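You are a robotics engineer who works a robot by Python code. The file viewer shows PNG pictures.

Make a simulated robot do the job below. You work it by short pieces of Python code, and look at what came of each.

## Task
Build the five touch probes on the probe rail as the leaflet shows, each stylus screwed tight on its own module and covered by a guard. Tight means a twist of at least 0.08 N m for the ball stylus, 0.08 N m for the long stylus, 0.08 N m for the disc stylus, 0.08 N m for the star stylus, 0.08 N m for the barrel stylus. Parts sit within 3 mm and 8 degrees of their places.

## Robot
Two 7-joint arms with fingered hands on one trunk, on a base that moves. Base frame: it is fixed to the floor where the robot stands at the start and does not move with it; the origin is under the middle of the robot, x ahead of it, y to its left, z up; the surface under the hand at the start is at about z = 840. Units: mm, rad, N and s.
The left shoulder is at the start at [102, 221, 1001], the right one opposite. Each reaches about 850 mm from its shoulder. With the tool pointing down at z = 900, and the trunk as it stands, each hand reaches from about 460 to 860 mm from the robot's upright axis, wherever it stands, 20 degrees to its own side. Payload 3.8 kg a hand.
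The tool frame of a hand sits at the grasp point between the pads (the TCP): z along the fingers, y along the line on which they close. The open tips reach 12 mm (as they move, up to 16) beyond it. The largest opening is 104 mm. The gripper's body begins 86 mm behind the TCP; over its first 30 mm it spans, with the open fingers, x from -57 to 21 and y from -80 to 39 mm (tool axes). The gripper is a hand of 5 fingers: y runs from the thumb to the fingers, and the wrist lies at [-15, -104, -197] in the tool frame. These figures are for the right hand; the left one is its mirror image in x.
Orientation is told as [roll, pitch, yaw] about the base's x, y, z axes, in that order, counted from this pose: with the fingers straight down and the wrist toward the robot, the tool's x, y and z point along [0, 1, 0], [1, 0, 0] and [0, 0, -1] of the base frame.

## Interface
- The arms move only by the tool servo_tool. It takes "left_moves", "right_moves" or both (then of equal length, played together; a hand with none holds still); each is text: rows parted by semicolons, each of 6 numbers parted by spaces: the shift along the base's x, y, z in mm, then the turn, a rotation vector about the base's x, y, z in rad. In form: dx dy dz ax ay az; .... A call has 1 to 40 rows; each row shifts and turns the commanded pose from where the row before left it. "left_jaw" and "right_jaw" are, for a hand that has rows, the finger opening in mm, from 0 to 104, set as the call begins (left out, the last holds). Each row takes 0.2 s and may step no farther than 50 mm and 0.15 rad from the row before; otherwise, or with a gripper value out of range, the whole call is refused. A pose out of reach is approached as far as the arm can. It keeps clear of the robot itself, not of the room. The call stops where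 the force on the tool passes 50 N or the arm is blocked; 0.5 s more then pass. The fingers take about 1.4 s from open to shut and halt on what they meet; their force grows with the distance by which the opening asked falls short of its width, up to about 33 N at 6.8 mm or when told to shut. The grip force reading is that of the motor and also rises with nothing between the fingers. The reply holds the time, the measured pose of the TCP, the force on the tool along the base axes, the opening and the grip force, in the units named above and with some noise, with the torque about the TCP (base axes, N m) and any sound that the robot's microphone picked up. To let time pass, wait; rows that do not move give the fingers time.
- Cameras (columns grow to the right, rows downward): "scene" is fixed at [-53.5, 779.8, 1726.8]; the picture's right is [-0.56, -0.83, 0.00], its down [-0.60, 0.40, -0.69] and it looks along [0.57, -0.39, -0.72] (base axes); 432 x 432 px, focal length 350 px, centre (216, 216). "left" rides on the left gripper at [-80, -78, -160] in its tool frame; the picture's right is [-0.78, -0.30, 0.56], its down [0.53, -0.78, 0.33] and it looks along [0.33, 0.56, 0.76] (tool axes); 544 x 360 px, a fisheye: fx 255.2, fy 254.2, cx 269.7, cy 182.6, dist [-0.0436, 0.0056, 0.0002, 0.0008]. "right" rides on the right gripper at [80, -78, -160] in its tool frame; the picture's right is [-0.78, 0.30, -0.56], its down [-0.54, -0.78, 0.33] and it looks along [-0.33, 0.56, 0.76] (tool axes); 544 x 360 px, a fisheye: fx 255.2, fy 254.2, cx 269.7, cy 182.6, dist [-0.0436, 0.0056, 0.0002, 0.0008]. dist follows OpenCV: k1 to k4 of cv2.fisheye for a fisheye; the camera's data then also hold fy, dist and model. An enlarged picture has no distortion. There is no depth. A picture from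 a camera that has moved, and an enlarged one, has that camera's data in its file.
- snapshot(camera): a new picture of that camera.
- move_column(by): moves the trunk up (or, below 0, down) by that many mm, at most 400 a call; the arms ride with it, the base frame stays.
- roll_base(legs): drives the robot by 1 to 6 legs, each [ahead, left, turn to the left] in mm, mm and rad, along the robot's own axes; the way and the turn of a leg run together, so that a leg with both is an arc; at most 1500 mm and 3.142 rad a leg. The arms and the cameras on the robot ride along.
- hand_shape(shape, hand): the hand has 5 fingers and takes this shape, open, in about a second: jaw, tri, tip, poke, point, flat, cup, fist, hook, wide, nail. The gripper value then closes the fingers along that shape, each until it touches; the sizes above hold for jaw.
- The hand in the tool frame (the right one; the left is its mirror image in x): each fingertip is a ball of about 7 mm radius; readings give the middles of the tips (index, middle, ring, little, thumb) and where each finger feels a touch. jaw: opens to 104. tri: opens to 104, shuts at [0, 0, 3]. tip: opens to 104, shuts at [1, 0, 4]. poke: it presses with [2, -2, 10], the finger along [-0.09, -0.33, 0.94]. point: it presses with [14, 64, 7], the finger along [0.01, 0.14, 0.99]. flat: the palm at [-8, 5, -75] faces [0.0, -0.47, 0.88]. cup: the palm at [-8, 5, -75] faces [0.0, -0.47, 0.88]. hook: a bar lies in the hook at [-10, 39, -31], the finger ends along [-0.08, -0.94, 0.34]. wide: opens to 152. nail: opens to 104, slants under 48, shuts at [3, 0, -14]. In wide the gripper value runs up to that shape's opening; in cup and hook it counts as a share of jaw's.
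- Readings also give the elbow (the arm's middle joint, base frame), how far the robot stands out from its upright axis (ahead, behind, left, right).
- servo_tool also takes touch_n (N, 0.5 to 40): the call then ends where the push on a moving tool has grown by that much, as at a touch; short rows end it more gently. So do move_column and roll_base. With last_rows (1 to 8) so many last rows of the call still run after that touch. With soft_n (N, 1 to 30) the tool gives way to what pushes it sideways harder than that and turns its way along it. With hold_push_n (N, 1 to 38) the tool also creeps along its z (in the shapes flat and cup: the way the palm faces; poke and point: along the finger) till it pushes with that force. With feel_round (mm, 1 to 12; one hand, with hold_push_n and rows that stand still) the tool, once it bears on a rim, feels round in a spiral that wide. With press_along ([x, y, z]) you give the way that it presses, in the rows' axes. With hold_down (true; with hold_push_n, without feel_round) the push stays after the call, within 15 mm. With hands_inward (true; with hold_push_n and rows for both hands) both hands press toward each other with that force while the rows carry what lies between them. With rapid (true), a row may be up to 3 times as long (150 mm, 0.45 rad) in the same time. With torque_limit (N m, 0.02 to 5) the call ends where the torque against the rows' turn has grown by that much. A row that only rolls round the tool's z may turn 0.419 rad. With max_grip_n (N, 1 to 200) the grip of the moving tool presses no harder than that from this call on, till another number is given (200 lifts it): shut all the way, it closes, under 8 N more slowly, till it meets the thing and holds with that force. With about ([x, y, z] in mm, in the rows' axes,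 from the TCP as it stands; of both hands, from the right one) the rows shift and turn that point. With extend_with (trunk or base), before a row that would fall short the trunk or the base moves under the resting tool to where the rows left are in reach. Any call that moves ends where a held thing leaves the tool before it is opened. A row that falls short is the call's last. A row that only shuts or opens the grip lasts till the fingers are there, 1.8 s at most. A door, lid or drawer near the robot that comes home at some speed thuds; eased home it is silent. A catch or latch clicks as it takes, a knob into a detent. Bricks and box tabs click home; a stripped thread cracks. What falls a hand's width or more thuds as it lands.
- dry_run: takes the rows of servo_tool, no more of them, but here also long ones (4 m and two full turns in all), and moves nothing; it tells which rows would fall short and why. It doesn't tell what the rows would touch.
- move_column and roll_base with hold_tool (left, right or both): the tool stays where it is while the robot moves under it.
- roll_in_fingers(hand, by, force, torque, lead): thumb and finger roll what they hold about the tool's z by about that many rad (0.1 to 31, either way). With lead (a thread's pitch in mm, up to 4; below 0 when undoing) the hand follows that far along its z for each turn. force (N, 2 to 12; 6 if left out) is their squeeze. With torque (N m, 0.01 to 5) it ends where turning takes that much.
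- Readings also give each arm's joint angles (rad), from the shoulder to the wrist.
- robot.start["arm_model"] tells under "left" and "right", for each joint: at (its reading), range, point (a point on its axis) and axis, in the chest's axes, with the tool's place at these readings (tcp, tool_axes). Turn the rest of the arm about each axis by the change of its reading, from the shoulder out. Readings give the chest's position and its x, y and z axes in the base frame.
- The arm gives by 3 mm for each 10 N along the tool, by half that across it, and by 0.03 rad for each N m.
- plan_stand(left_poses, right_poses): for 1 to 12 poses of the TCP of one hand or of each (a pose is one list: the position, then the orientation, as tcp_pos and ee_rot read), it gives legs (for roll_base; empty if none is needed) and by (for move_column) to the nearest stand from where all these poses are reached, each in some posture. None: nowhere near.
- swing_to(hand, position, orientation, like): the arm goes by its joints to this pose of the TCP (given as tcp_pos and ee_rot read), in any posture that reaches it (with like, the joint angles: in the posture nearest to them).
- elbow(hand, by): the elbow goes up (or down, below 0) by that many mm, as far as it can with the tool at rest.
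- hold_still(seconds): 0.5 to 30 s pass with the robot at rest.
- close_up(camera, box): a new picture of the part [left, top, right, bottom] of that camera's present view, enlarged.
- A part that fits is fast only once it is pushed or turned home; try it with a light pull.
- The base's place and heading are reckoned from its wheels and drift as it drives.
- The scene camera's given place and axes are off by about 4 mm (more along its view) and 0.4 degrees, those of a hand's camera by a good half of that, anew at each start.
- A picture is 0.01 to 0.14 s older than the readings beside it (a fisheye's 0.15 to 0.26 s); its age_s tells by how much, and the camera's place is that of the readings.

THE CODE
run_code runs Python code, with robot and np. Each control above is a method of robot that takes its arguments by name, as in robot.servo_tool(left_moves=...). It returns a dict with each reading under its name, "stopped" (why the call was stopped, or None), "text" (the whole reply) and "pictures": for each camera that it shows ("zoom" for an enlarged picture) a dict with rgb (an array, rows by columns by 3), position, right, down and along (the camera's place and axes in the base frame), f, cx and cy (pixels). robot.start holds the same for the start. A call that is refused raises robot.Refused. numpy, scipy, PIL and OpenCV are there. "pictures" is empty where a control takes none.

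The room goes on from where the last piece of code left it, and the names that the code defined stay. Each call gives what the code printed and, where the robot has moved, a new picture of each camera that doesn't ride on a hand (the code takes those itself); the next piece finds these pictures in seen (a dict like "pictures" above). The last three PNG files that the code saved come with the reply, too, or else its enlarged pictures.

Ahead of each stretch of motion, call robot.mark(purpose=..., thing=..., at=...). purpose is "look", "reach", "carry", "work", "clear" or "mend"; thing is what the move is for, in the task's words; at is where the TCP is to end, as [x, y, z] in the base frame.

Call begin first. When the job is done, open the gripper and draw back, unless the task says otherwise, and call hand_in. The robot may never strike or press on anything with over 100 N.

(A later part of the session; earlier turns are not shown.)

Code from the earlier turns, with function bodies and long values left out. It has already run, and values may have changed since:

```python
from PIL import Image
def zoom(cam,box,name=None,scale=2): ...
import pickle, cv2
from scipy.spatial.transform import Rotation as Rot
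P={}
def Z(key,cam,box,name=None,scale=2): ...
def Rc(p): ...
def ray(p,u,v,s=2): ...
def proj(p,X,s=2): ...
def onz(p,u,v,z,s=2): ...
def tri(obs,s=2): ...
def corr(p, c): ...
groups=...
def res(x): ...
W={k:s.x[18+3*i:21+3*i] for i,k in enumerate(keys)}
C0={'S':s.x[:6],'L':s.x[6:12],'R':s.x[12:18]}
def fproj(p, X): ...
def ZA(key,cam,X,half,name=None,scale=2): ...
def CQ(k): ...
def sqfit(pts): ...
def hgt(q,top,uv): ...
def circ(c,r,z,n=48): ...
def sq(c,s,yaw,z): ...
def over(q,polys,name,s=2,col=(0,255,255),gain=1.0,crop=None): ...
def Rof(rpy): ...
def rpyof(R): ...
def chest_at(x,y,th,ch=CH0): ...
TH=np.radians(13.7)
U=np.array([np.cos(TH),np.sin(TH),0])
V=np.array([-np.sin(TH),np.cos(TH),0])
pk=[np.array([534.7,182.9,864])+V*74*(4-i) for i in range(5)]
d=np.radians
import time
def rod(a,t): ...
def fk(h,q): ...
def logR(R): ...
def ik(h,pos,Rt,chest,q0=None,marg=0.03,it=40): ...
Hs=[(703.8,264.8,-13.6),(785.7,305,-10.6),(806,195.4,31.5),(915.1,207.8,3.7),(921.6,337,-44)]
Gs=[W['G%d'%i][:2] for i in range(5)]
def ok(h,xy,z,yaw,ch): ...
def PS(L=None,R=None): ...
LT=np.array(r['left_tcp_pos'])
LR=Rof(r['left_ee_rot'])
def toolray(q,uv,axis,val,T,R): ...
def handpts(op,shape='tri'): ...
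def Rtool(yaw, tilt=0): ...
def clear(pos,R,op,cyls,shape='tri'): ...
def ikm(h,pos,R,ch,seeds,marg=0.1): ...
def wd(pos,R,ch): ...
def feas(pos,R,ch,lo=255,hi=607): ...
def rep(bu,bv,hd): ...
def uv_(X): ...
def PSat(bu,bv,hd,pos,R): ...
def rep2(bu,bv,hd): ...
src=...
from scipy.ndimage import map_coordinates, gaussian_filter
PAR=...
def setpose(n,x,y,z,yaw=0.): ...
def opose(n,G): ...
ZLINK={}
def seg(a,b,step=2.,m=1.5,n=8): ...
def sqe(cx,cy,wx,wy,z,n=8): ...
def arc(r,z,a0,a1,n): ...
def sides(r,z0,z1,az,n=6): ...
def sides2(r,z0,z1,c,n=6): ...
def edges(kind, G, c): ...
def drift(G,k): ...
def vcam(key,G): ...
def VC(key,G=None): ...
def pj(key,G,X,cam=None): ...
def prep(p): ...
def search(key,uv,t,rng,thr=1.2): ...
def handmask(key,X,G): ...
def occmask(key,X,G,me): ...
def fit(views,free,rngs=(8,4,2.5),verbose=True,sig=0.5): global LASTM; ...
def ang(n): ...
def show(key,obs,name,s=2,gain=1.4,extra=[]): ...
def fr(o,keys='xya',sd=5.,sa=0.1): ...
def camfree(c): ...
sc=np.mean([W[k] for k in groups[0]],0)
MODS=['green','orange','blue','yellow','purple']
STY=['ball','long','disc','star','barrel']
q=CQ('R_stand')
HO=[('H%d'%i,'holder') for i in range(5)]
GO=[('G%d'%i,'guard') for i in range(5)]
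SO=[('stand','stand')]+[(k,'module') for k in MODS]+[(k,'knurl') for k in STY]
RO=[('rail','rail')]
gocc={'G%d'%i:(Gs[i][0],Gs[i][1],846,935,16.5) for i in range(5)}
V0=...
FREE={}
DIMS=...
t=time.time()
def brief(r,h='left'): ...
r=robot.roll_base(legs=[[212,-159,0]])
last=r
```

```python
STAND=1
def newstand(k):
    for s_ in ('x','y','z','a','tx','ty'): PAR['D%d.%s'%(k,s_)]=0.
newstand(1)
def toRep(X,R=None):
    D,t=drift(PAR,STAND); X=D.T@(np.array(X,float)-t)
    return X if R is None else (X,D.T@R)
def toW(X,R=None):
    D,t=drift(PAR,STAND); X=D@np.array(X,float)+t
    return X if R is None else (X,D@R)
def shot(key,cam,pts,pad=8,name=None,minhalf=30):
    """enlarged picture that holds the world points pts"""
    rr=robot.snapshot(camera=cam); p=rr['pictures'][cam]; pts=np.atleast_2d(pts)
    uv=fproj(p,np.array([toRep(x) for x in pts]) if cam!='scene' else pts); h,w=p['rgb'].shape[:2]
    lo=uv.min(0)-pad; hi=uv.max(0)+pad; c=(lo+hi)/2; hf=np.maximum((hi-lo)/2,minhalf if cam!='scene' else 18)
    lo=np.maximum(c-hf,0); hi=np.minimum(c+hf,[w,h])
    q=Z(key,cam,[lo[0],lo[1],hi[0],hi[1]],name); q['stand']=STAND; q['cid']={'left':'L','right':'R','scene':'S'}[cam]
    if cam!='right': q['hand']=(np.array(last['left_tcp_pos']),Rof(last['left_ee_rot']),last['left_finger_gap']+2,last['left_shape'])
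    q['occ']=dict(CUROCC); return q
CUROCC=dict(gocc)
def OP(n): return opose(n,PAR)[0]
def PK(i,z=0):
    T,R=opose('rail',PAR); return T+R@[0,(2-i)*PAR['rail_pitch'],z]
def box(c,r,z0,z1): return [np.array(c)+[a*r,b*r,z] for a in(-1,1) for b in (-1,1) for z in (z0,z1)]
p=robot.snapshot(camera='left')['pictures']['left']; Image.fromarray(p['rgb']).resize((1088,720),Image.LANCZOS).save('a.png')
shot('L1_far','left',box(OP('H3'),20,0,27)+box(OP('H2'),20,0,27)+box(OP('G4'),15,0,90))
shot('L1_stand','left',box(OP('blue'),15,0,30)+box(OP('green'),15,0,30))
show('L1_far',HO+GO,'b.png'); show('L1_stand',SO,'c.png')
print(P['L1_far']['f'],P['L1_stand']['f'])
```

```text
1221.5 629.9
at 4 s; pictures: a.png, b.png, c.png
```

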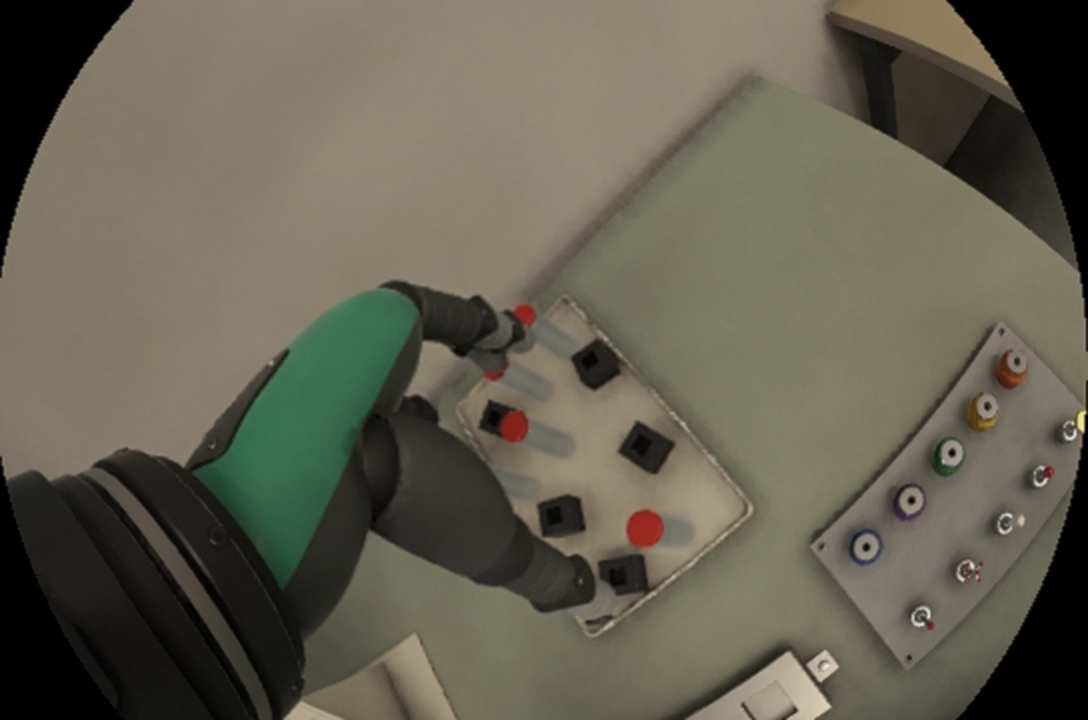

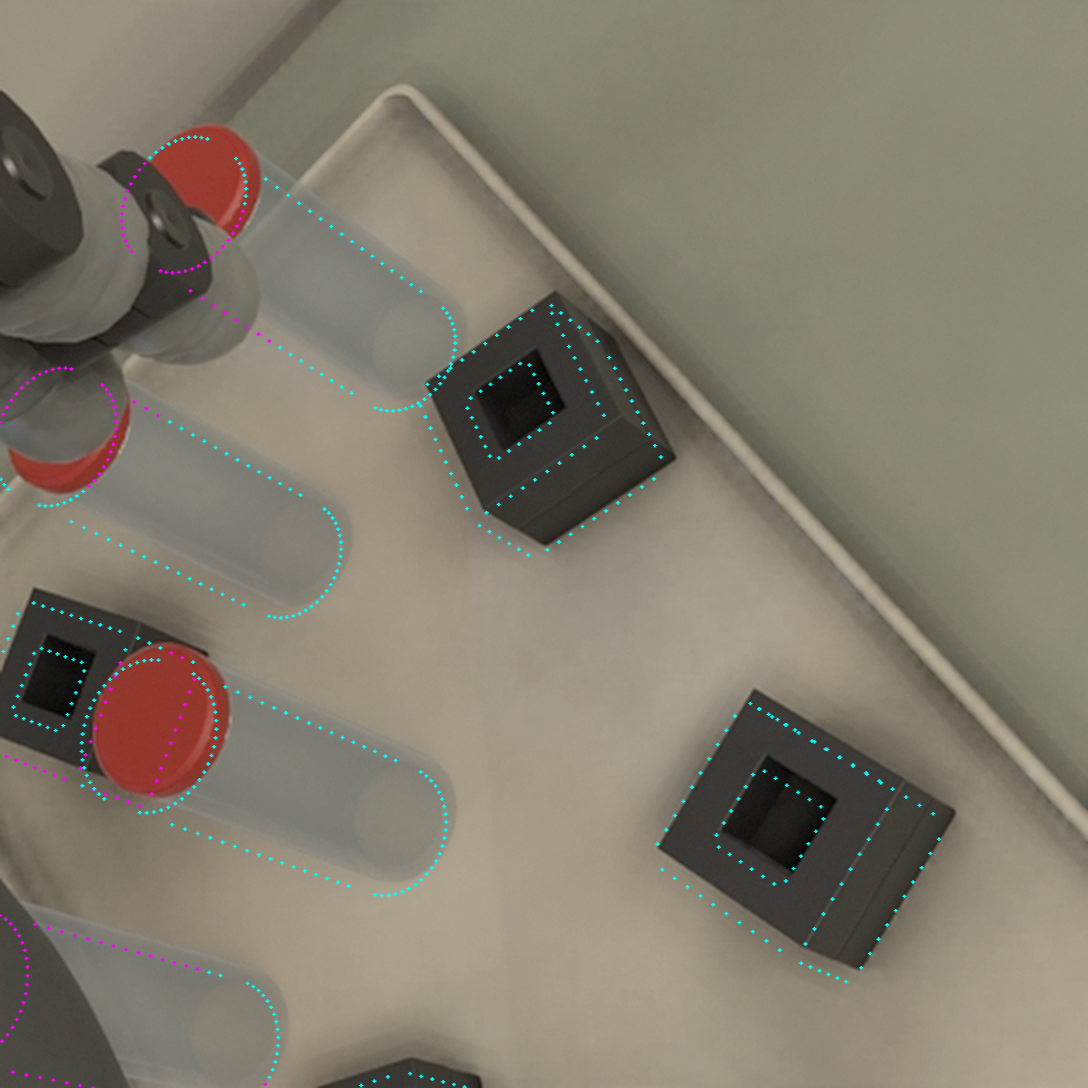

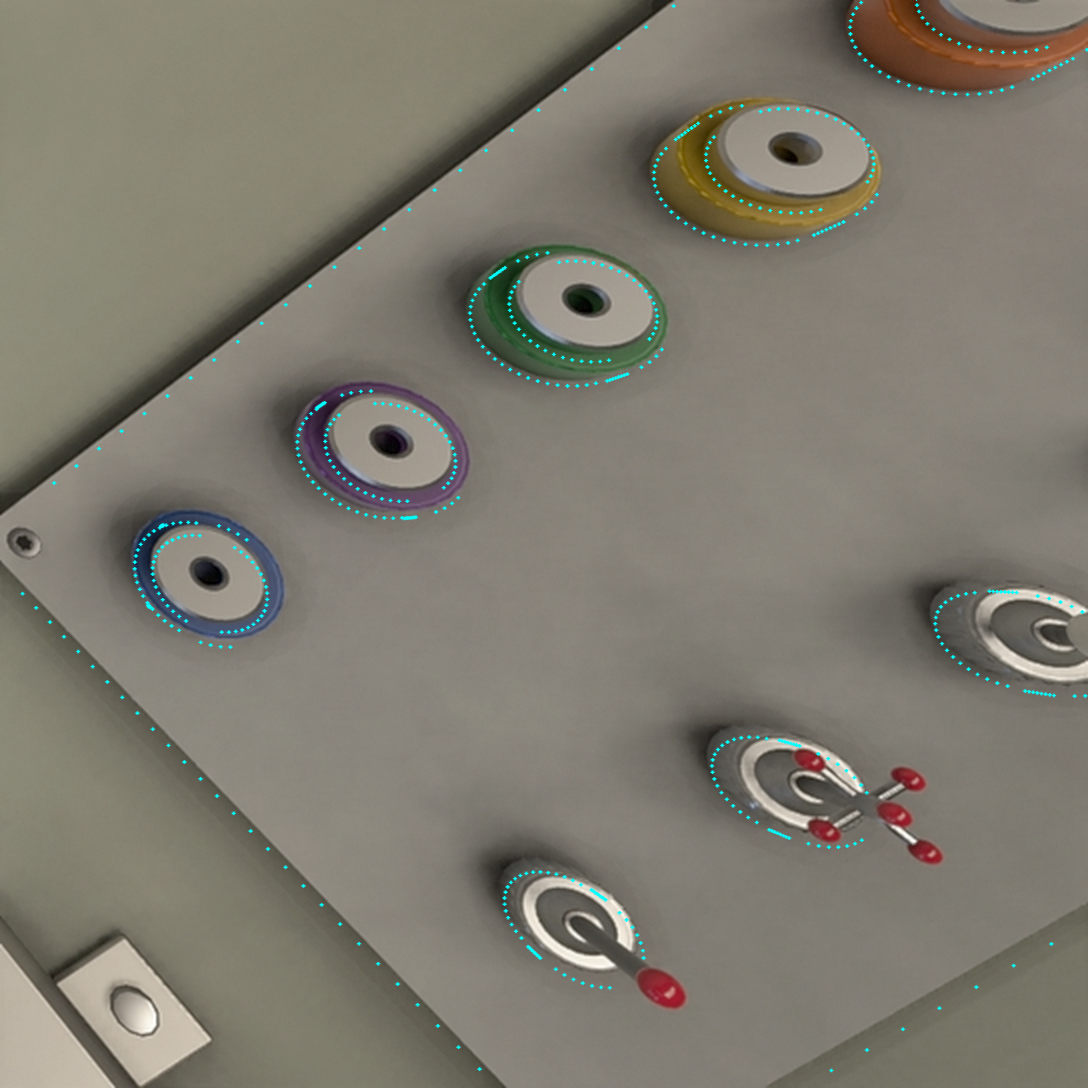

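```python
shot('L1_near','left',box(OP('H0'),20,0,27)+box(OP('H1'),20,0,27)+box(OP('G0'),15,0,90))
shot('S1_rail','scene',box(PK(0),40,0,0)+box(PK(2),40,0,0),pad=2)
shot('S1_rail2','scene',box(PK(2),40,0,0)+box(PK(4),40,0,0),pad=2)
shot('R1_stand','right',box(OP('orange'),20,0,30)+box(OP('green'),20,0,30))
V1={'L1_far':HO+GO,'L1_stand':SO,'L1_near':HO+GO}
DF=lambda k:{'D%d.x'%k:(0.,6.),'D%d.y'%k:(0.,6.),'D%d.a'%k:(0.,0.02),'D%d.z'%k:(0.,0.1),'D%d.tx'%k:(0.,0.0002),'D%d.ty'%k:(0.,0.0002)}
_=fit(V1,DF(1),rngs=(14,8,4,2))
V1.update({'S1_rail':RO,'S1_rail2':RO,'R1_stand':SO})
show('R1_stand',SO,'a.png')
FREE.update(DF(1))
_=fit({**V0,**V1},{**FREE,**DIMS},rngs=(4,2.5,2))
show('L1_far',HO+GO,'b.png')
```

```text
views {'L1_far': (345, 0.48), 'L1_stand': (340, 0.8), 'L1_near': (238, 0.47)}
D1.x=-1.99(0.03)  D1.y=1.57(0.03)  D1.a=0.225(0.01)  D1.z=0.93(0.07)  D1.tx=-0.003(0.01)  D1.ty=-0.037(0.01)
views {'L_tray': (832, 0.15), 'L_h01': (450, 0.19), 'S_tray': (879, 0.13), 'R_tray': (835, 0.27), 'L_rail': (217, 0.22), 'R_rail': (185, 0.2), 'S_rail': (204, 0.09), 'R_stand': (622, 0.12), 'S_stand': (757, 0.12), 'L_stand': (672, 0.22), 'R_mod': (300, 0.24), 'S_mod': (509, 0.18), 'L1_far': (426, 0.16), 'L1_stand': (408, 0.3), 'L1_near': (260, 0.2), 'S1_rail': (185, 0.06), 'S1_rail2': (163, 0.1), 'R1_stand': (381, 0.28)}
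S0=0.407(0.02)  S1=-0.071(0.08)  S2=0.063(0.09)  S3=-1.15(2.07)  S4=-0.68(1.36)  S5=-5.39(2.19)  L0=-0.172(0.07)  L1=0.034(0.04)  L2=0.223(0.09)  L3=0.84(1.16)  L4=-2.27(0.99)  L5=-4.83(1.38)  R0=-0.094(0.07)  R1=-0.191(0.05)  R2=0.032(0.09)  R3=-1.44(1.19)  R4=-0.88(1.01)  R5=3.93(1.41)  rail.x=499.12(1.00)  rail.y=327.22(0.96)  rail.z=863.64(1.58)  rail.a=13.635(0.12)  stand.x=610.50(0.97)  stand.y=-46.82(0.93)  stand.a=13.645(0.12)  ztray=843.98(1.60)  zstand=853.80(1.59)  H0.x=703.65(0.94)  H0.y=265.29(0.94)  H0.a=-13.360(0.21)  G0.x=719.96(0.92)  G0.y=202.66(0.92)  H1.x=785.50(1.00)  H1.y=305.58(1.01)  H1.a=-10.624(0.24)  G1.x=835.30(1.05)  G1.y=337.61(1.06)  H2.x=805.95(0.96)  H2.y=196.03(0.98)  H2.a=30.725(0.21)  G2.x=859.25(1.02)  G2.y=281.70(1.06)  H3.x=914.69(1.03)  H3.y=208.68(1.10)  H3.a=1.425(0.29)  G3.x=931.95(1.08)  G3.y=281.51(1.14)  H4.x=921.35(1.11)  H4.y=338.45(1.16)  H4.a=-45.669(0.40)  G4.x=962.09(1.08)  G4.y=235.23(1.17)  green.x=649.55(0.97)  green.y=-37.39(0.93)  orange.x=673.12(1.06)  orange.y=-134.40(0.99)  blue.x=626.06(0.91)  blue.y=59.66(0.89)  yellow.x=661.30(1.01)  yellow.y=-85.88(0.96)  purple.x=637.79(0.94)  purple.y=11.11(0.90)  ball.x=583.57(1.03)  ball.y=-104.48(0.97)  long.x=548.11(0.93)  long.y=41.03(0.90)  disc.x=595.20(1.08)  disc.y=-152.93(1.00)  star.x=559.97(0.95)  star.y=-7.45(0.91)  barrel.x=571.73(0.99)  barrel.y=-55.89(0.93)  D1.x=-1.77(0.48)  D1.y=1.45(0.50)  D1.a=0.241(0.01)  D1.z=0.43(0.08)  D1.tx=-0.010(0.01)  D1.ty=-0.018(0.01)  rail_pitch=74.00(0.12)  pock=37.20(0.08)  rail_w=68.01(0.13)  rail_l=379.66(0.63)  hold=35.71(0.07)  hold_h=27.06(0.08)  hole=16.65(0.06)  col_r=14.21(0.03)  col_h=20.44(0.08)  nose_r=10.55(0.04)  nose_h=29.46(0.09)  kn_r=8.96(0.03)  kn_h=14.57(0.11)  cap_r=14.77(0.06)  cap_h=4.14(0.15)  g_h=90.35(0.18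)  g_r=14.47(0.03)  st_w=149.92(0.25)  st_l=269.72(0.45)
at 4 s; pictures: a.png, b.png
```

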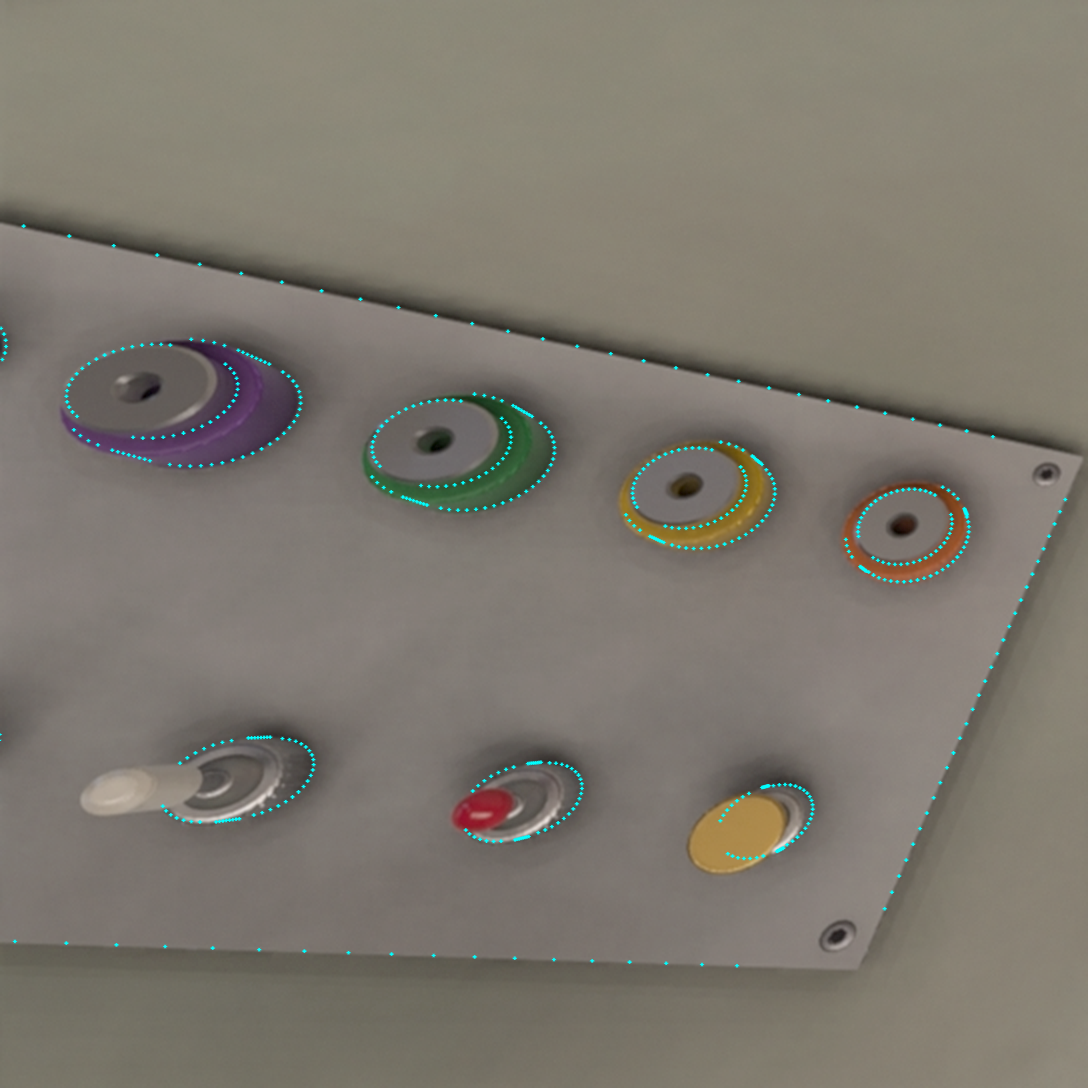

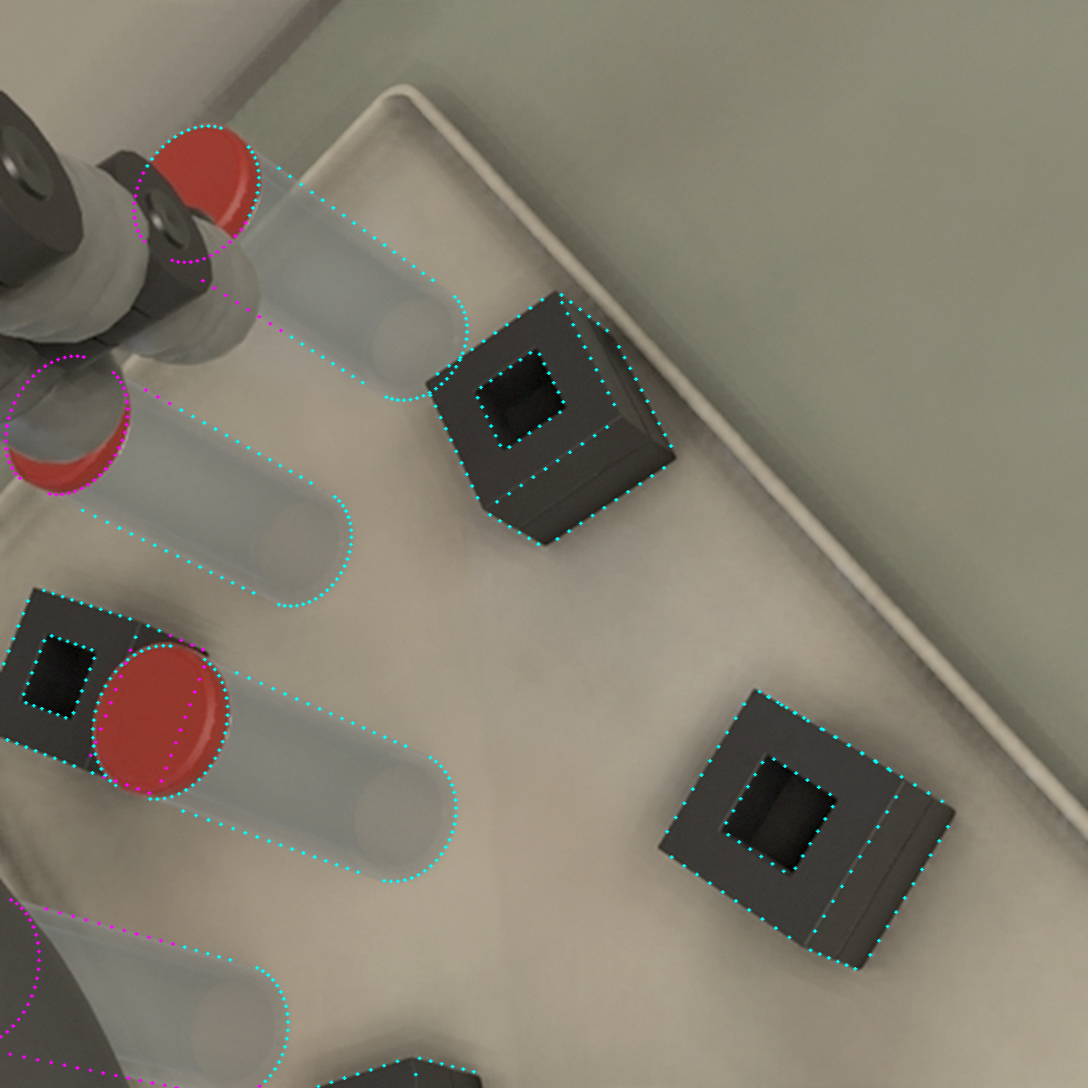

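```python
src2='''
from scipy.spatial.transform import Slerp
def cur(): return np.array(last['left_tcp_pos']),Rof(last['left_ee_rot'])
def curW(): return toW(*cur())
def plan(wps,v=34.,w=0.115,blend=35.,start=None,nmin=2):
    """wps: [(pos,R or None)] in the world frame; gives rows (reported frame) on a path with round corners"""
    p0,Rq=start or cur(); ps=[p0]; Rs=[Rq]
    for p,R in wps:
        if R is None: ps.append(toRep(p)); Rs.append(Rs[-1])
        else: a,b=toRep(p,R); ps.append(a); Rs.append(b)
    ps=np.array(ps); n=len(ps); L=np.linalg.norm(np.diff(ps,axis=0),axis=1)
    sl=Slerp(np.arange(n),Rot.from_matrix(np.array(Rs))); ts=np.linspace(0,n-1,400*(n-1)+1)
    X=np.stack([np.interp(ts,np.arange(n),ps[:,k]) for k in range(3)],1); tq=ts.copy()
    for i in range(1,n-1):
        b=min(blend,0.45*L[i-1],0.45*L[i])
        if b<0.5: continue
        ta=i-b/L[i-1]; tb=i+b/L[i]; m=(ts>=ta)&(ts<=tb); s=((ts[m]-ta)/(tb-ta))[:,None]
        A=ps[i]+(ps[i-1]-ps[i])*b/L[i-1]; B=ps[i]+(ps[i+1]-ps[i])*b/L[i]
        X[m]=(1-s)**2*A+2*s*(1-s)*ps[i]+s*s*B; tq[m]=((1-s)**2*ta+2*s*(1-s)*i+s*s*tb)[:,0]
    Rr=sl(np.clip(tq,0,n-1)); dp=np.linalg.norm(np.diff(X,axis=0),axis=1); dr=(Rr[1:]*Rr[:-1].inv()).magnitude()
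    c=np.r_[0,np.cumsum(np.maximum(dp/v,dr/w)+1e-9)]; N=max(nmin,int(np.ceil(c[-1]+(1.6 if c[-1]>1.5 else 0))))
    wts=np.ones(N)
    if N>=4: wts[0]=0.5; wts[-1]=0.3; wts[-2]=0.7
    idx=np.searchsorted(c,np.r_[0,np.cumsum(wts)/wts.sum()]*c[-1]-1e-12).clip(0,len(c)-1); idx[-1]=len(c)-1
    Xs=X[idx]; Rw=Rr[idx]
    return np.c_[np.diff(Xs,axis=0),(Rw[1:]*Rw[:-1].inv()).as_rotvec()],Xs,Rw
def txt(rows): return '; '.join('%.3f %.3f %.3f %.5f %.5f %.5f'%tuple(x) for x in rows)
def dry(wps,**kw):
    rows,_,_=plan(wps,**kw); t=robot.dry_run(left_moves=txt(rows))['text']; print(len(rows),'rows:',t.split('\\nleft fingertips')[0]); return 'fall short' not in t or 'no row' in t
def servo(rows,show=True,**kw):
    global last
    last=robot.servo_tool(left_moves=txt(rows),**kw)
    if show: brief(last)
    return last
def go(wps,jaw=None,pk={},**kw):
    rows,Xs,Rw=plan(wps,**pk)
    if jaw is not None: kw['left_jaw']=jaw
    r=servo(rows,**kw); p,R=cur()
    print('    err',(p-Xs[-1]).round(2),np.degrees(logR(R@Rw[-1].as_matrix().T)).round(2)); return r
def mark(purpose,thing,at): robot.mark(purpose=purpose,thing=thing,at=[round(float(x),1) for x in toRep(at)])
def up(p,z): return np.array([p[0],p[1],z])
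def pathclear(wps,op,cyls,shape='tri',**kw):
    rows,Xs,Rw=plan(wps,v=5,w=0.03,**kw)
    return np.min([clear(*toW(x,R.as_matrix()),op,cyls,shape)[0] for x,R in zip(Xs,Rw)],0).round(0)
'''
exec(src2)
def GCyl(idx=range(5)): return [(OP('G%d'%i),15,OP('G%d'%i)[2]+90.4) for i in idx]
h=OP('H0'); Rg=Rtool(np.degrees(PAR['H0.a']))
wp=[(up(h,1000),Rg),(up(h,905),Rg)]
print(pathclear(wp,56,GCyl())); dry(wp)
dry(wp+[(up(h,869),Rg),(up(h,920),Rg),(PK(4,55),Rtool(-76.35)),(PK(4,10),None)])
```

```text
[ 24.  77.  80. 152. 183.]
10 rows: every row is in reach
23 rows: every row is in reach
at 4 s; pictures: scene
```

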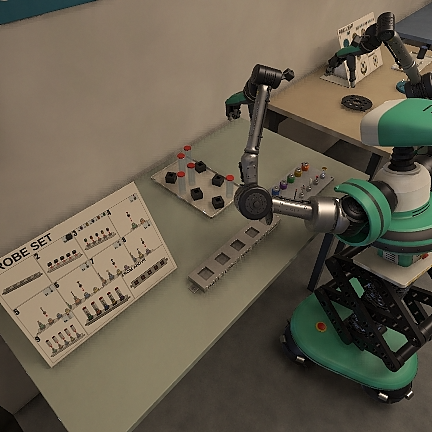

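```python
mark('reach','holder',up(h,869))
go(wp,jaw=54)
shot('L2_h','left',box(OP('H0'),24,0,60),name=None)
shot('L2_w','left',box(OP('H1'),20,0,27)+box(OP('H2'),20,0,27)+box(OP('G0'),15,0,90))
show('L2_h',HO+GO,'a.png'); show('L2_w',HO+GO,'b.png')
```

```text
t 6.6 stop None | pos [705.0, 265.2, 906.2] rot [  0.3   0.  -13.2] F [0.4, 0.5, -0.6] T [-0.02, 0.01, -0.01] gap 53.8 grip 0.1
    ["left joints allow a turn about the tool's z of: [1.571, -1.396]"]
    tips [[-9.1, 33.8, 3.7], [8.7, 34.4, 4.8]] [0.5, -34.5, 2.7] q [ 1.63  1.76 -1.02  1.99  1.71 -1.16  0.03] chest [279.0, -157.7, 1013.1]
    err [-0.69  1.6   1.64] [ 0.32 -0.1   0.37]
at 7 s; pictures: scene, a.png, b.png
```

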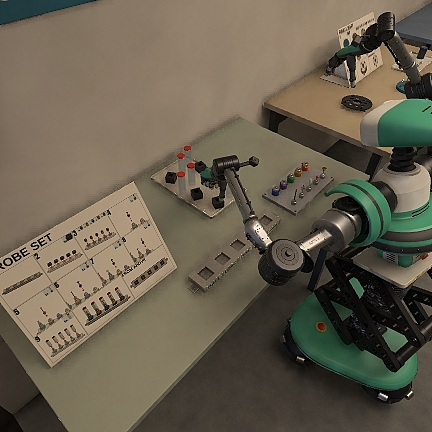

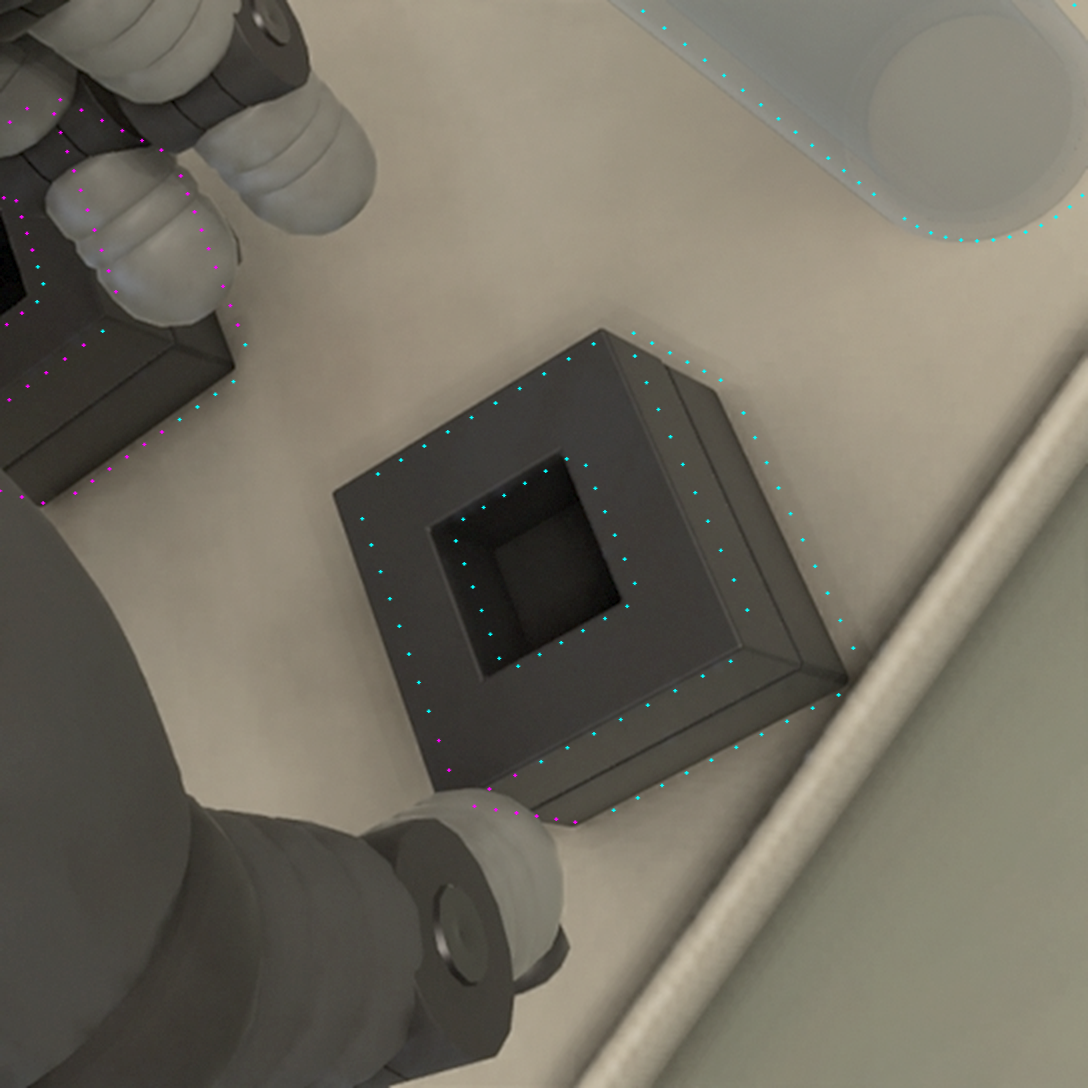

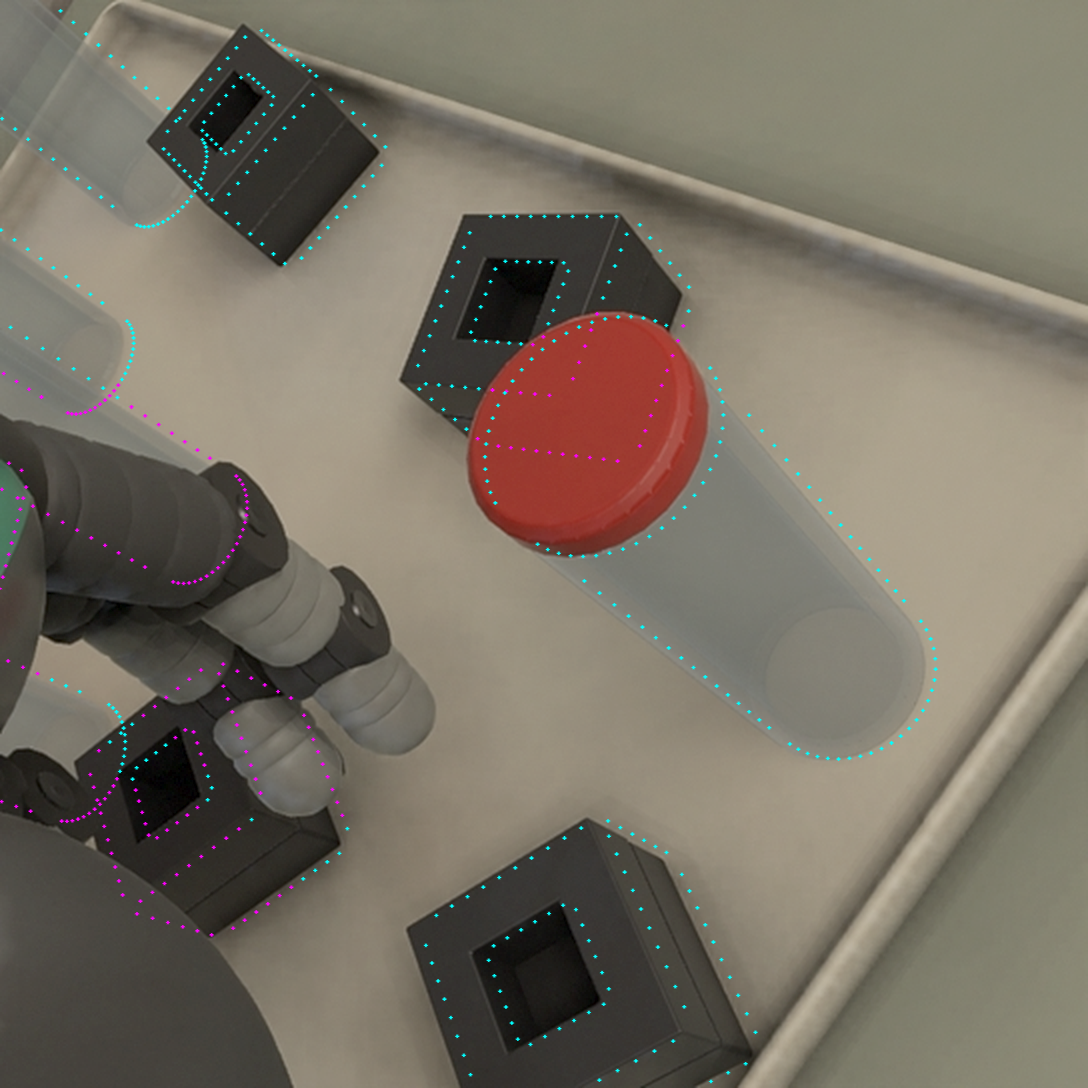

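```python
def tipcirc(key,tips,rad=(7,7,8)):
    T,R,_,_=P[key]['hand']; pos,Rk=vcam(key,PAR); out=[]
    D,t=drift(PAR,P[key]['stand'])
    for tp,r_ in zip(tips,rad):
        C=D@(T+R@np.array(tp))+t; w=C-pos; w/=np.linalg.norm(w); a=np.cross(w,[0,0,1.]); a/=np.linalg.norm(a); b=np.cross(w,a); th=np.linspace(0,2*np.pi,60)[:,None]
        out.append(C+r_*(np.cos(th)*a+np.sin(th)*b))
    return out
tp=[last['left_fingertips'][i] for i in (0,1,4)]
show('L2_h',[],'a.png',extra=tipcirc('L2_h',tp))
P['L_lh']['hand']=(LT,LR,104,'tri'); P['L_lh']['stand']=0
show('L_lh',[],'b.png',extra=tipcirc('L_lh',[[-7.3, 58.0, 2.9], [8.8, 59.4, 3.7], [0.1, -59.3, 1.9]]))
for k in ['L_lh','L1_far','L2_h']:
    T,R,_,_=P[k]['hand']; print(k,((P[k]['position']-T)@R).round(2),(R.T@Rc(P[k])).round(4).tolist())
for i in range(3):
    s_=robot.snapshot(camera='left'); print(s_['pictures']['left']['position'],s_['pictures']['left']['along'], s_['text'][:200])
```

```text
L_lh [ -81.38  -76.38 -159.52] [[-0.7763, 0.533, 0.3366], [-0.2938, -0.7784, 0.5548], [0.5577, 0.3318, 0.7608]]
L1_far [ -81.28  -77.04 -158.95] [[-0.7761, 0.5338, 0.3356], [-0.294, -0.7772, 0.5563], [0.5578, 0.3331, 0.7602]]
L2_h [ -80.23  -77.47 -159.98] [[-0.7772, 0.5337, 0.3333], [-0.2953, -0.7771, 0.5558], [0.5556, 0.3336, 0.7616]]
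[ 611.   203.9 1065.7] [ 0.6184  0.2016 -0.7595] taken
[ 611.   203.9 1065.7] [ 0.6184  0.2016 -0.7595] taken
[ 611.   203.9 1065.7] [ 0.6184  0.2016 -0.7595] taken
at 7 s; pictures: a.png, b.png
```

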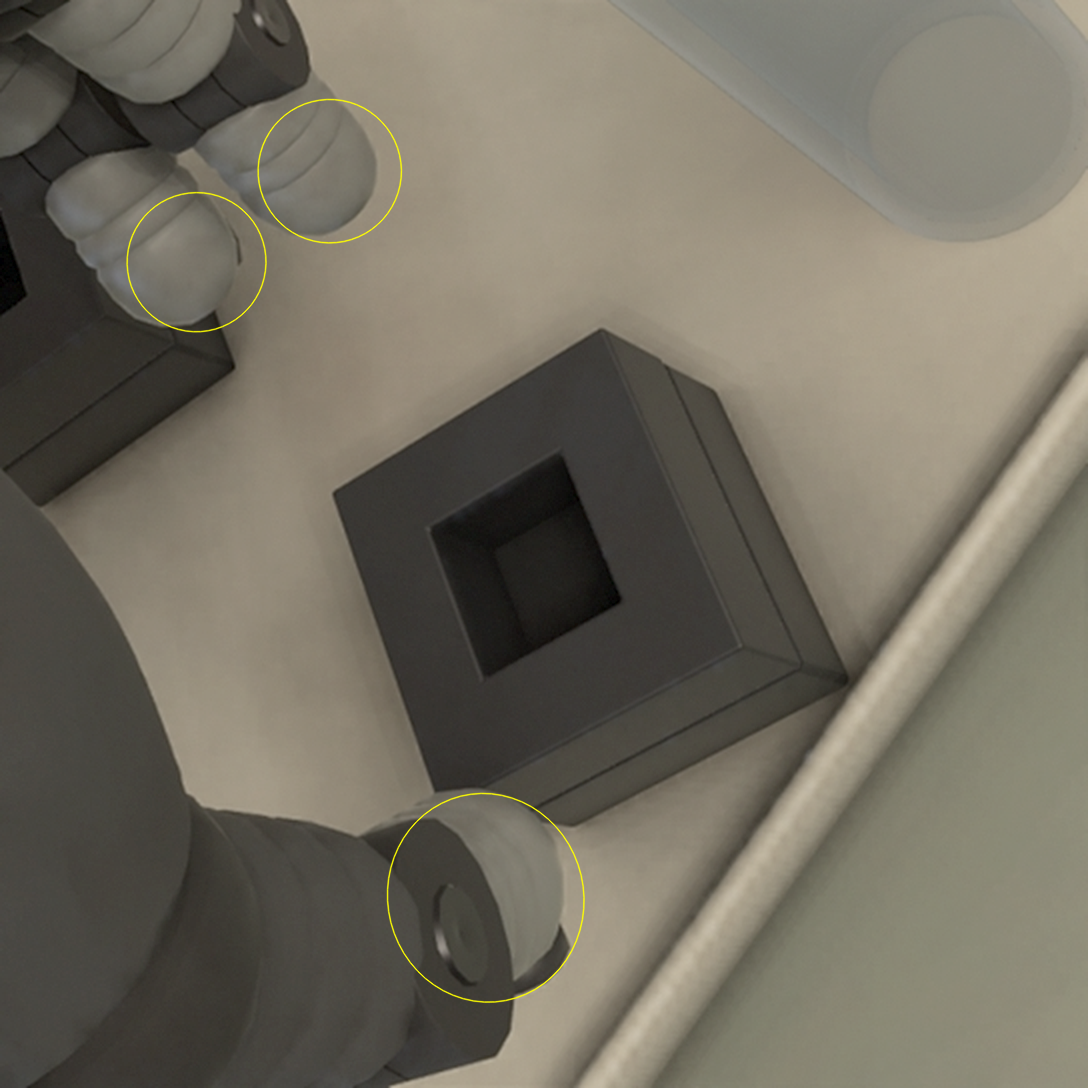

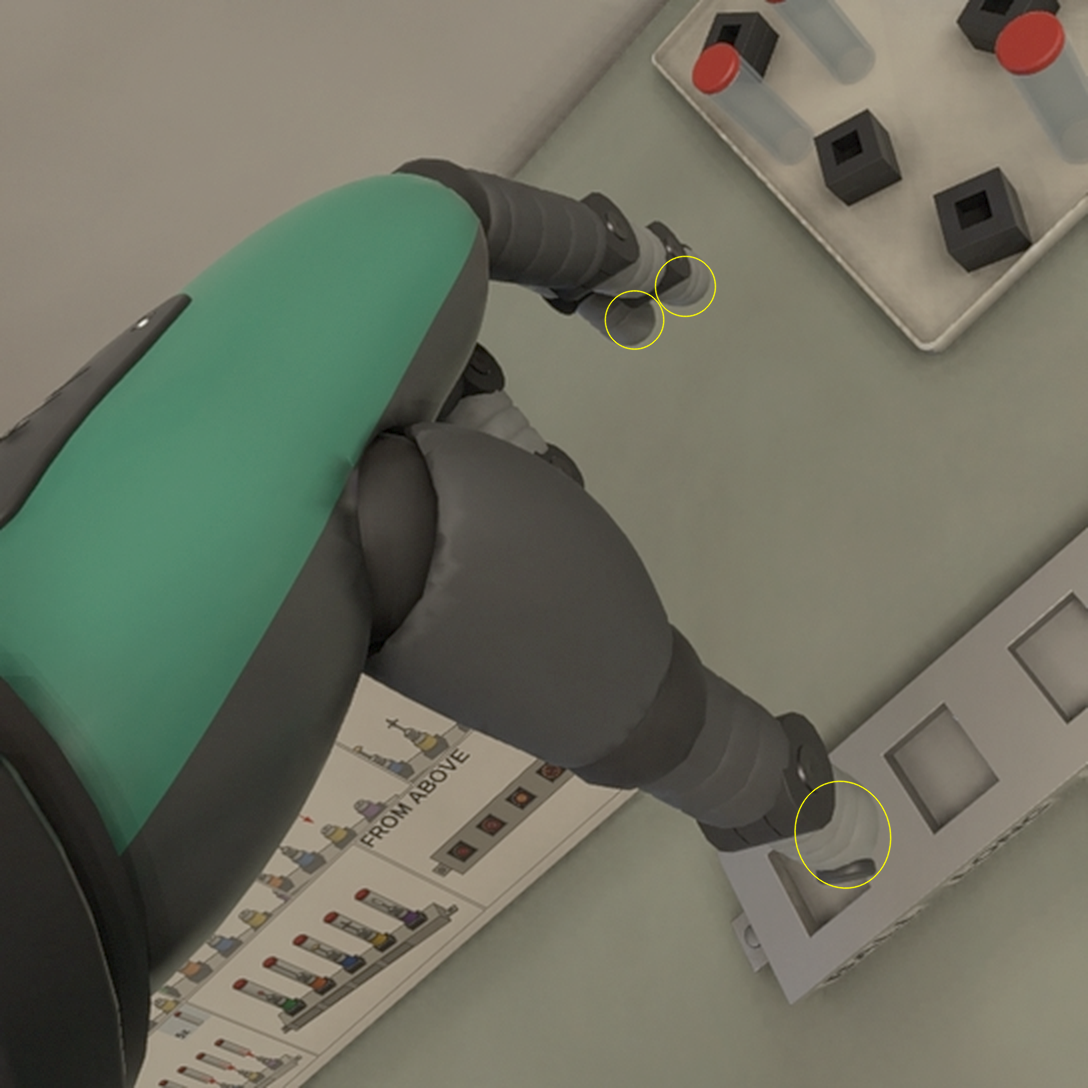

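```python
src3='''
def vcam(key,G):
    p=P[key]; cid=p.get('cid',key[0]); R=p['_R'] if '_R' in p else p.setdefault('_R',Rc(p))
    c=np.array([G[cid+str(i)] for i in range(6)]); pos=p['position']+R@c[3:]; R=R@cv2.Rodrigues(c[:3])[0]
    if cid!='S':
        D,t=drift(G,p.get('stand',0)); pos=D@pos+t; R=D@R
        q=p.get('pid')
        if q and q+'.x' in G:
            dR=cv2.Rodrigues(np.array([G[q+'.tx'],G[q+'.ty'],G[q+'.a']]))[0]; c0=pos+R@[0,40,190.]
            pos=c0+dR@(pos-c0)+[G[q+'.x'],G[q+'.y'],G[q+'.z']]; R=dR@R
    return pos,R
def pfree(q,sp=0.6,sa=0.002):
    for k in ('x','y','z','a','tx','ty'): PAR.setdefault(q+'.'+k,0.)
    return {q+'.'+k:(0.,sp if k in 'xyz' else sa) for k in ('x','y','z','a','tx','ty')}
'''
exec(src3)
for k in P:
    if k[0] in 'LR': P[k]['pid']='Q'+k.split('_')[0]
V2={'L2_h':HO[:2]+GO[:1],'L2_w':HO[:4]+GO[:1]}
_=fit(V2,pfree('QL2',3,0.01),rngs=(16,8,4,2))
VALL={**V0,**V1,**V2}
for q_ in ['QL','QR','QL1','QR1','QL2']: FREE.update(pfree(q_))
_=fit(VALL,{**FREE,**DIMS},rngs=(3,2.5,2))
show('L2_h',HO+GO,'a.png',extra=tipcirc('L2_h',tp))
```

```text
views {'L2_h': (104, 0.35), 'L2_w': (311, 0.21)}
QL2.x=0.20(0.05)  QL2.y=-0.98(0.04)  QL2.z=-2.76(0.09)  QL2.a=-0.149(0.02)  QL2.tx=-0.076(0.04)  QL2.ty=0.004(0.02)
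views {'L_tray': (821, 0.12), 'L_h01': (450, 0.14), 'S_tray': (889, 0.11), 'R_tray': (842, 0.28), 'L_rail': (215, 0.11), 'R_rail': (196, 0.18), 'S_rail': (206, 0.08), 'R_stand': (627, 0.16), 'S_stand': (756, 0.13), 'L_stand': (681, 0.17), 'R_mod': (293, 0.28), 'S_mod': (503, 0.2), 'L1_far': (416, 0.15), 'L1_stand': (450, 0.39), 'L1_near': (237, 0.2), 'S1_rail': (184, 0.06), 'S1_rail2': (164, 0.07), 'R1_stand': (399, 0.33), 'L2_h': (101, 0.23), 'L2_w': (311, 0.15)}
S0=0.463(0.02)  S1=-0.099(0.08)  S2=0.100(0.09)  S3=-0.92(2.09)  S4=-0.10(1.35)  S5=-4.17(2.06)  L0=0.025(0.09)  L1=0.010(0.08)  L2=0.124(0.11)  L3=0.70(1.21)  L4=-0.90(1.06)  L5=-3.98(1.41)  R0=-0.005(0.11)  R1=-0.164(0.10)  R2=0.090(0.11)  R3=-1.84(1.25)  R4=-1.09(1.10)  R5=3.68(1.48)  rail.x=499.84(0.98)  rail.y=327.31(0.94)  rail.z=863.88(1.57)  rail.a=13.635(0.12)  stand.x=611.07(0.97)  stand.y=-46.26(0.91)  stand.a=13.615(0.12)  ztray=844.78(1.58)  zstand=854.22(1.57)  H0.x=703.90(0.91)  H0.y=265.43(0.90)  H0.a=-13.318(0.17)  G0.x=720.09(0.89)  G0.y=202.94(0.90)  H1.x=785.74(0.96)  H1.y=305.62(0.97)  H1.a=-10.509(0.24)  G1.x=835.58(1.00)  G1.y=337.60(1.02)  H2.x=806.26(0.92)  H2.y=196.29(0.95)  H2.a=30.680(0.21)  G2.x=859.50(0.97)  G2.y=281.83(1.02)  H3.x=915.20(0.97)  H3.y=208.95(1.07)  H3.a=1.475(0.24)  G3.x=932.26(1.01)  G3.y=281.63(1.10)  H4.x=921.71(1.05)  H4.y=338.58(1.11)  H4.a=-45.568(0.43)  G4.x=962.65(1.02)  G4.y=235.53(1.13)  green.x=649.96(0.97)  green.y=-36.87(0.91)  orange.x=673.50(1.06)  orange.y=-133.92(0.96)  blue.x=626.53(0.90)  blue.y=60.07(0.88)  yellow.x=661.69(1.01)  yellow.y=-85.38(0.93)  purple.x=638.20(0.93)  purple.y=11.59(0.89)  ball.x=584.09(1.03)  ball.y=-103.86(0.95)  long.x=548.64(0.92)  long.y=41.50(0.89)  disc.x=595.70(1.09)  disc.y=-152.31(0.97)  star.x=560.45(0.95)  star.y=-7.00(0.90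)  barrel.x=572.27(0.99)  barrel.y=-55.43(0.92)  D1.x=-1.93(0.72)  D1.y=0.80(0.72)  D1.a=0.189(0.09)  D1.z=0.02(0.10)  D1.tx=-0.002(0.01)  D1.ty=-0.001(0.01)  QL.x=-0.01(0.54)  QL.y=-0.08(0.51)  QL.z=-0.57(0.38)  QL.a=0.001(0.09)  QL.tx=0.003(0.07)  QL.ty=-0.026(0.07)  QR.x=-0.09(0.54)  QR.y=-0.06(0.52)  QR.z=-0.32(0.48)  QR.a=0.003(0.09)  QR.tx=-0.046(0.09)  QR.ty=-0.002(0.09)  QL1.x=-0.57(0.43)  QL1.y=0.67(0.43)  QL1.z=1.70(0.37)  QL1.a=0.054(0.07)  QL1.tx=-0.006(0.07)  QL1.ty=-0.026(0.07)  QR1.x=0.19(0.55)  QR1.y=0.14(0.53)  QR1.z=0.17(0.48)  QR1.a=-0.016(0.09)  QR1.tx=0.063(0.09)  QR1.ty=0.017(0.10)  QL2.x=0.35(0.45)  QL2.y=-0.80(0.43)  QL2.z=-1.02(0.41)  QL2.a=-0.074(0.07)  QL2.tx=0.032(0.07)  QL2.ty=0.052(0.07)  rail_pitch=73.88(0.11)  pock=37.15(0.07)  rail_w=67.91(0.12)  rail_l=379.13(0.56)  hold=35.70(0.06)  hold_h=26.97(0.07)  hole=16.69(0.05)  col_r=14.16(0.03)  col_h=20.44(0.08)  nose_r=10.48(0.04)  nose_h=29.55(0.09)  kn_r=8.98(0.02)  kn_h=14.52(0.11)  cap_r=14.79(0.05)  cap_h=4.20(0.14)  g_h=90.15(0.16)  g_r=14.41(0.03)  st_w=149.82(0.23)  st_l=269.42(0.40)
at 7 s; pictures: a.png
```

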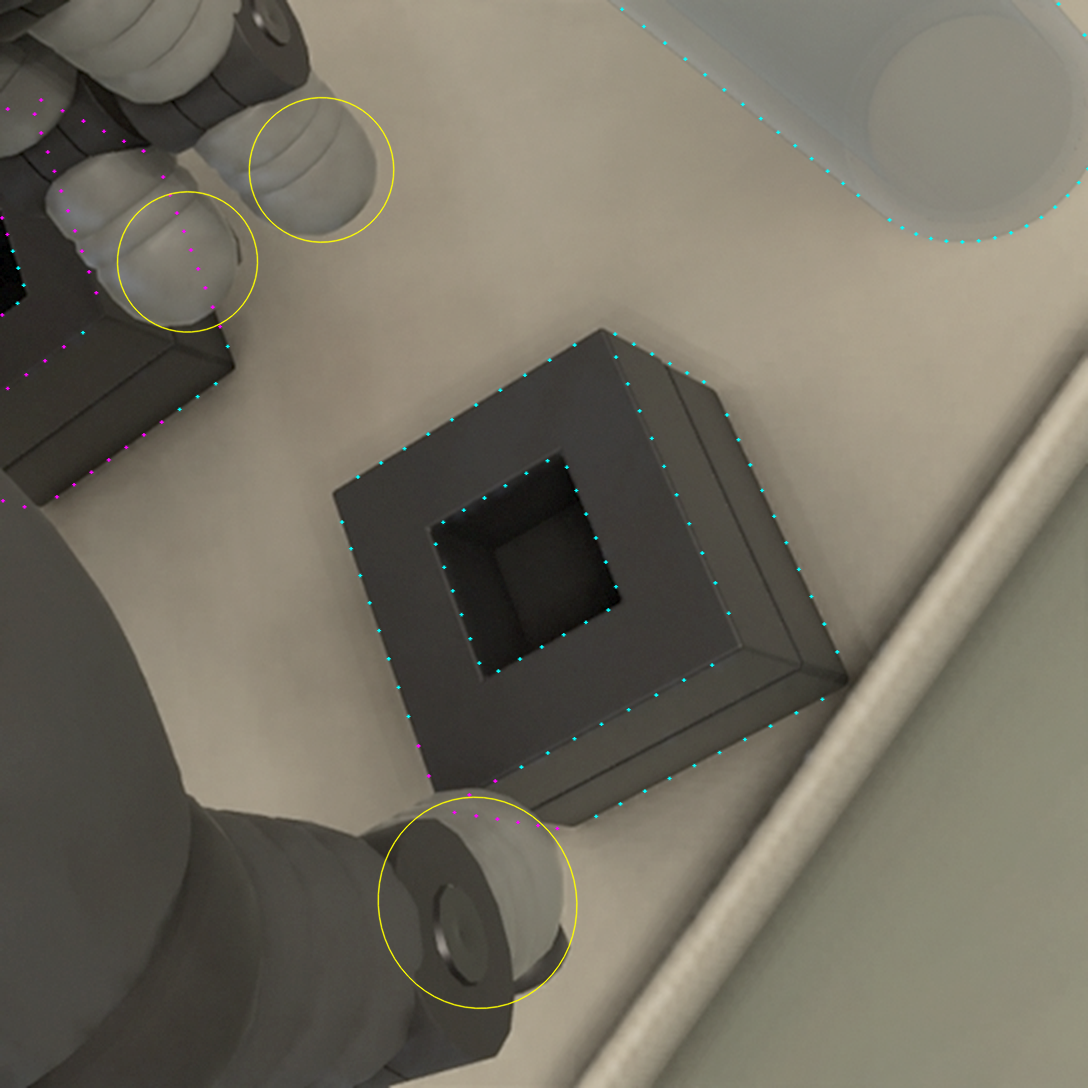

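```python
old=last
last=robot.hold_still(seconds=0.5); brief(last); print(last['left_joint angles'],old['left_joint angles'])
q=shot('L3_h','left',box(OP('H0'),24,0,60)); print(q['position'],q['along'],q['age_s'],P['L2_h']['position'],P['L2_h']['along'])
T,R,_,_=q['hand']; print(((q['position']-T)@R).round(2))
q['pid']='QL3'
_=fit({'L3_h':HO[:2]+GO[:1]},pfree('QL3',3,0.001),rngs=(16,8,4,2))
_=fit({'L2_h':HO[:2]+GO[:1]},pfree('QL2',3,0.001),rngs=(4,2))
```

```text
t 7.1 stop None | pos [705.0, 265.2, 906.2] rot [  0.3   0.  -13.2] F [-1.3, 0.3, -0.8] T [0.01, -0.02, 0.03] gap 53.8 grip 0.1
    ['left_mean force: [-0.01, 0.12, -0.34]']
    tips [[-9.1, 33.8, 3.7], [8.7, 34.4, 4.8]] [0.5, -34.5, 2.7] q [ 1.63  1.76 -1.02  1.99  1.71 -1.16  0.03] chest [279.0, -157.8, 1013.1]
[1.63, 1.761, -1.019, 1.986, 1.714, -1.162, 0.026] [1.63, 1.761, -1.019, 1.986, 1.714, -1.162, 0.026]
[ 611.   203.9 1065.7] [ 0.6185  0.2016 -0.7595] 0.251 [ 611.   203.9 1065.7] [ 0.6184  0.2016 -0.7595]
[ -80.23  -77.47 -159.98]
views {'L3_h': (102, 0.2)}
QL3.x=1.46(0.10)  QL3.y=-1.17(0.05)  QL3.z=-0.70(0.17)  QL3.a=-0.013(0.04)  QL3.tx=0.014(0.05)  QL3.ty=0.002(0.05)
views {'L2_h': (105, 0.21)}
QL2.x=0.37(0.10)  QL2.y=-0.74(0.06)  QL2.z=-1.21(0.18)  QL2.a=-0.024(0.04)  QL2.tx=0.009(0.05)  QL2.ty=0.012(0.05)
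at 7 s; pictures: scene, 183_zoom.png
```

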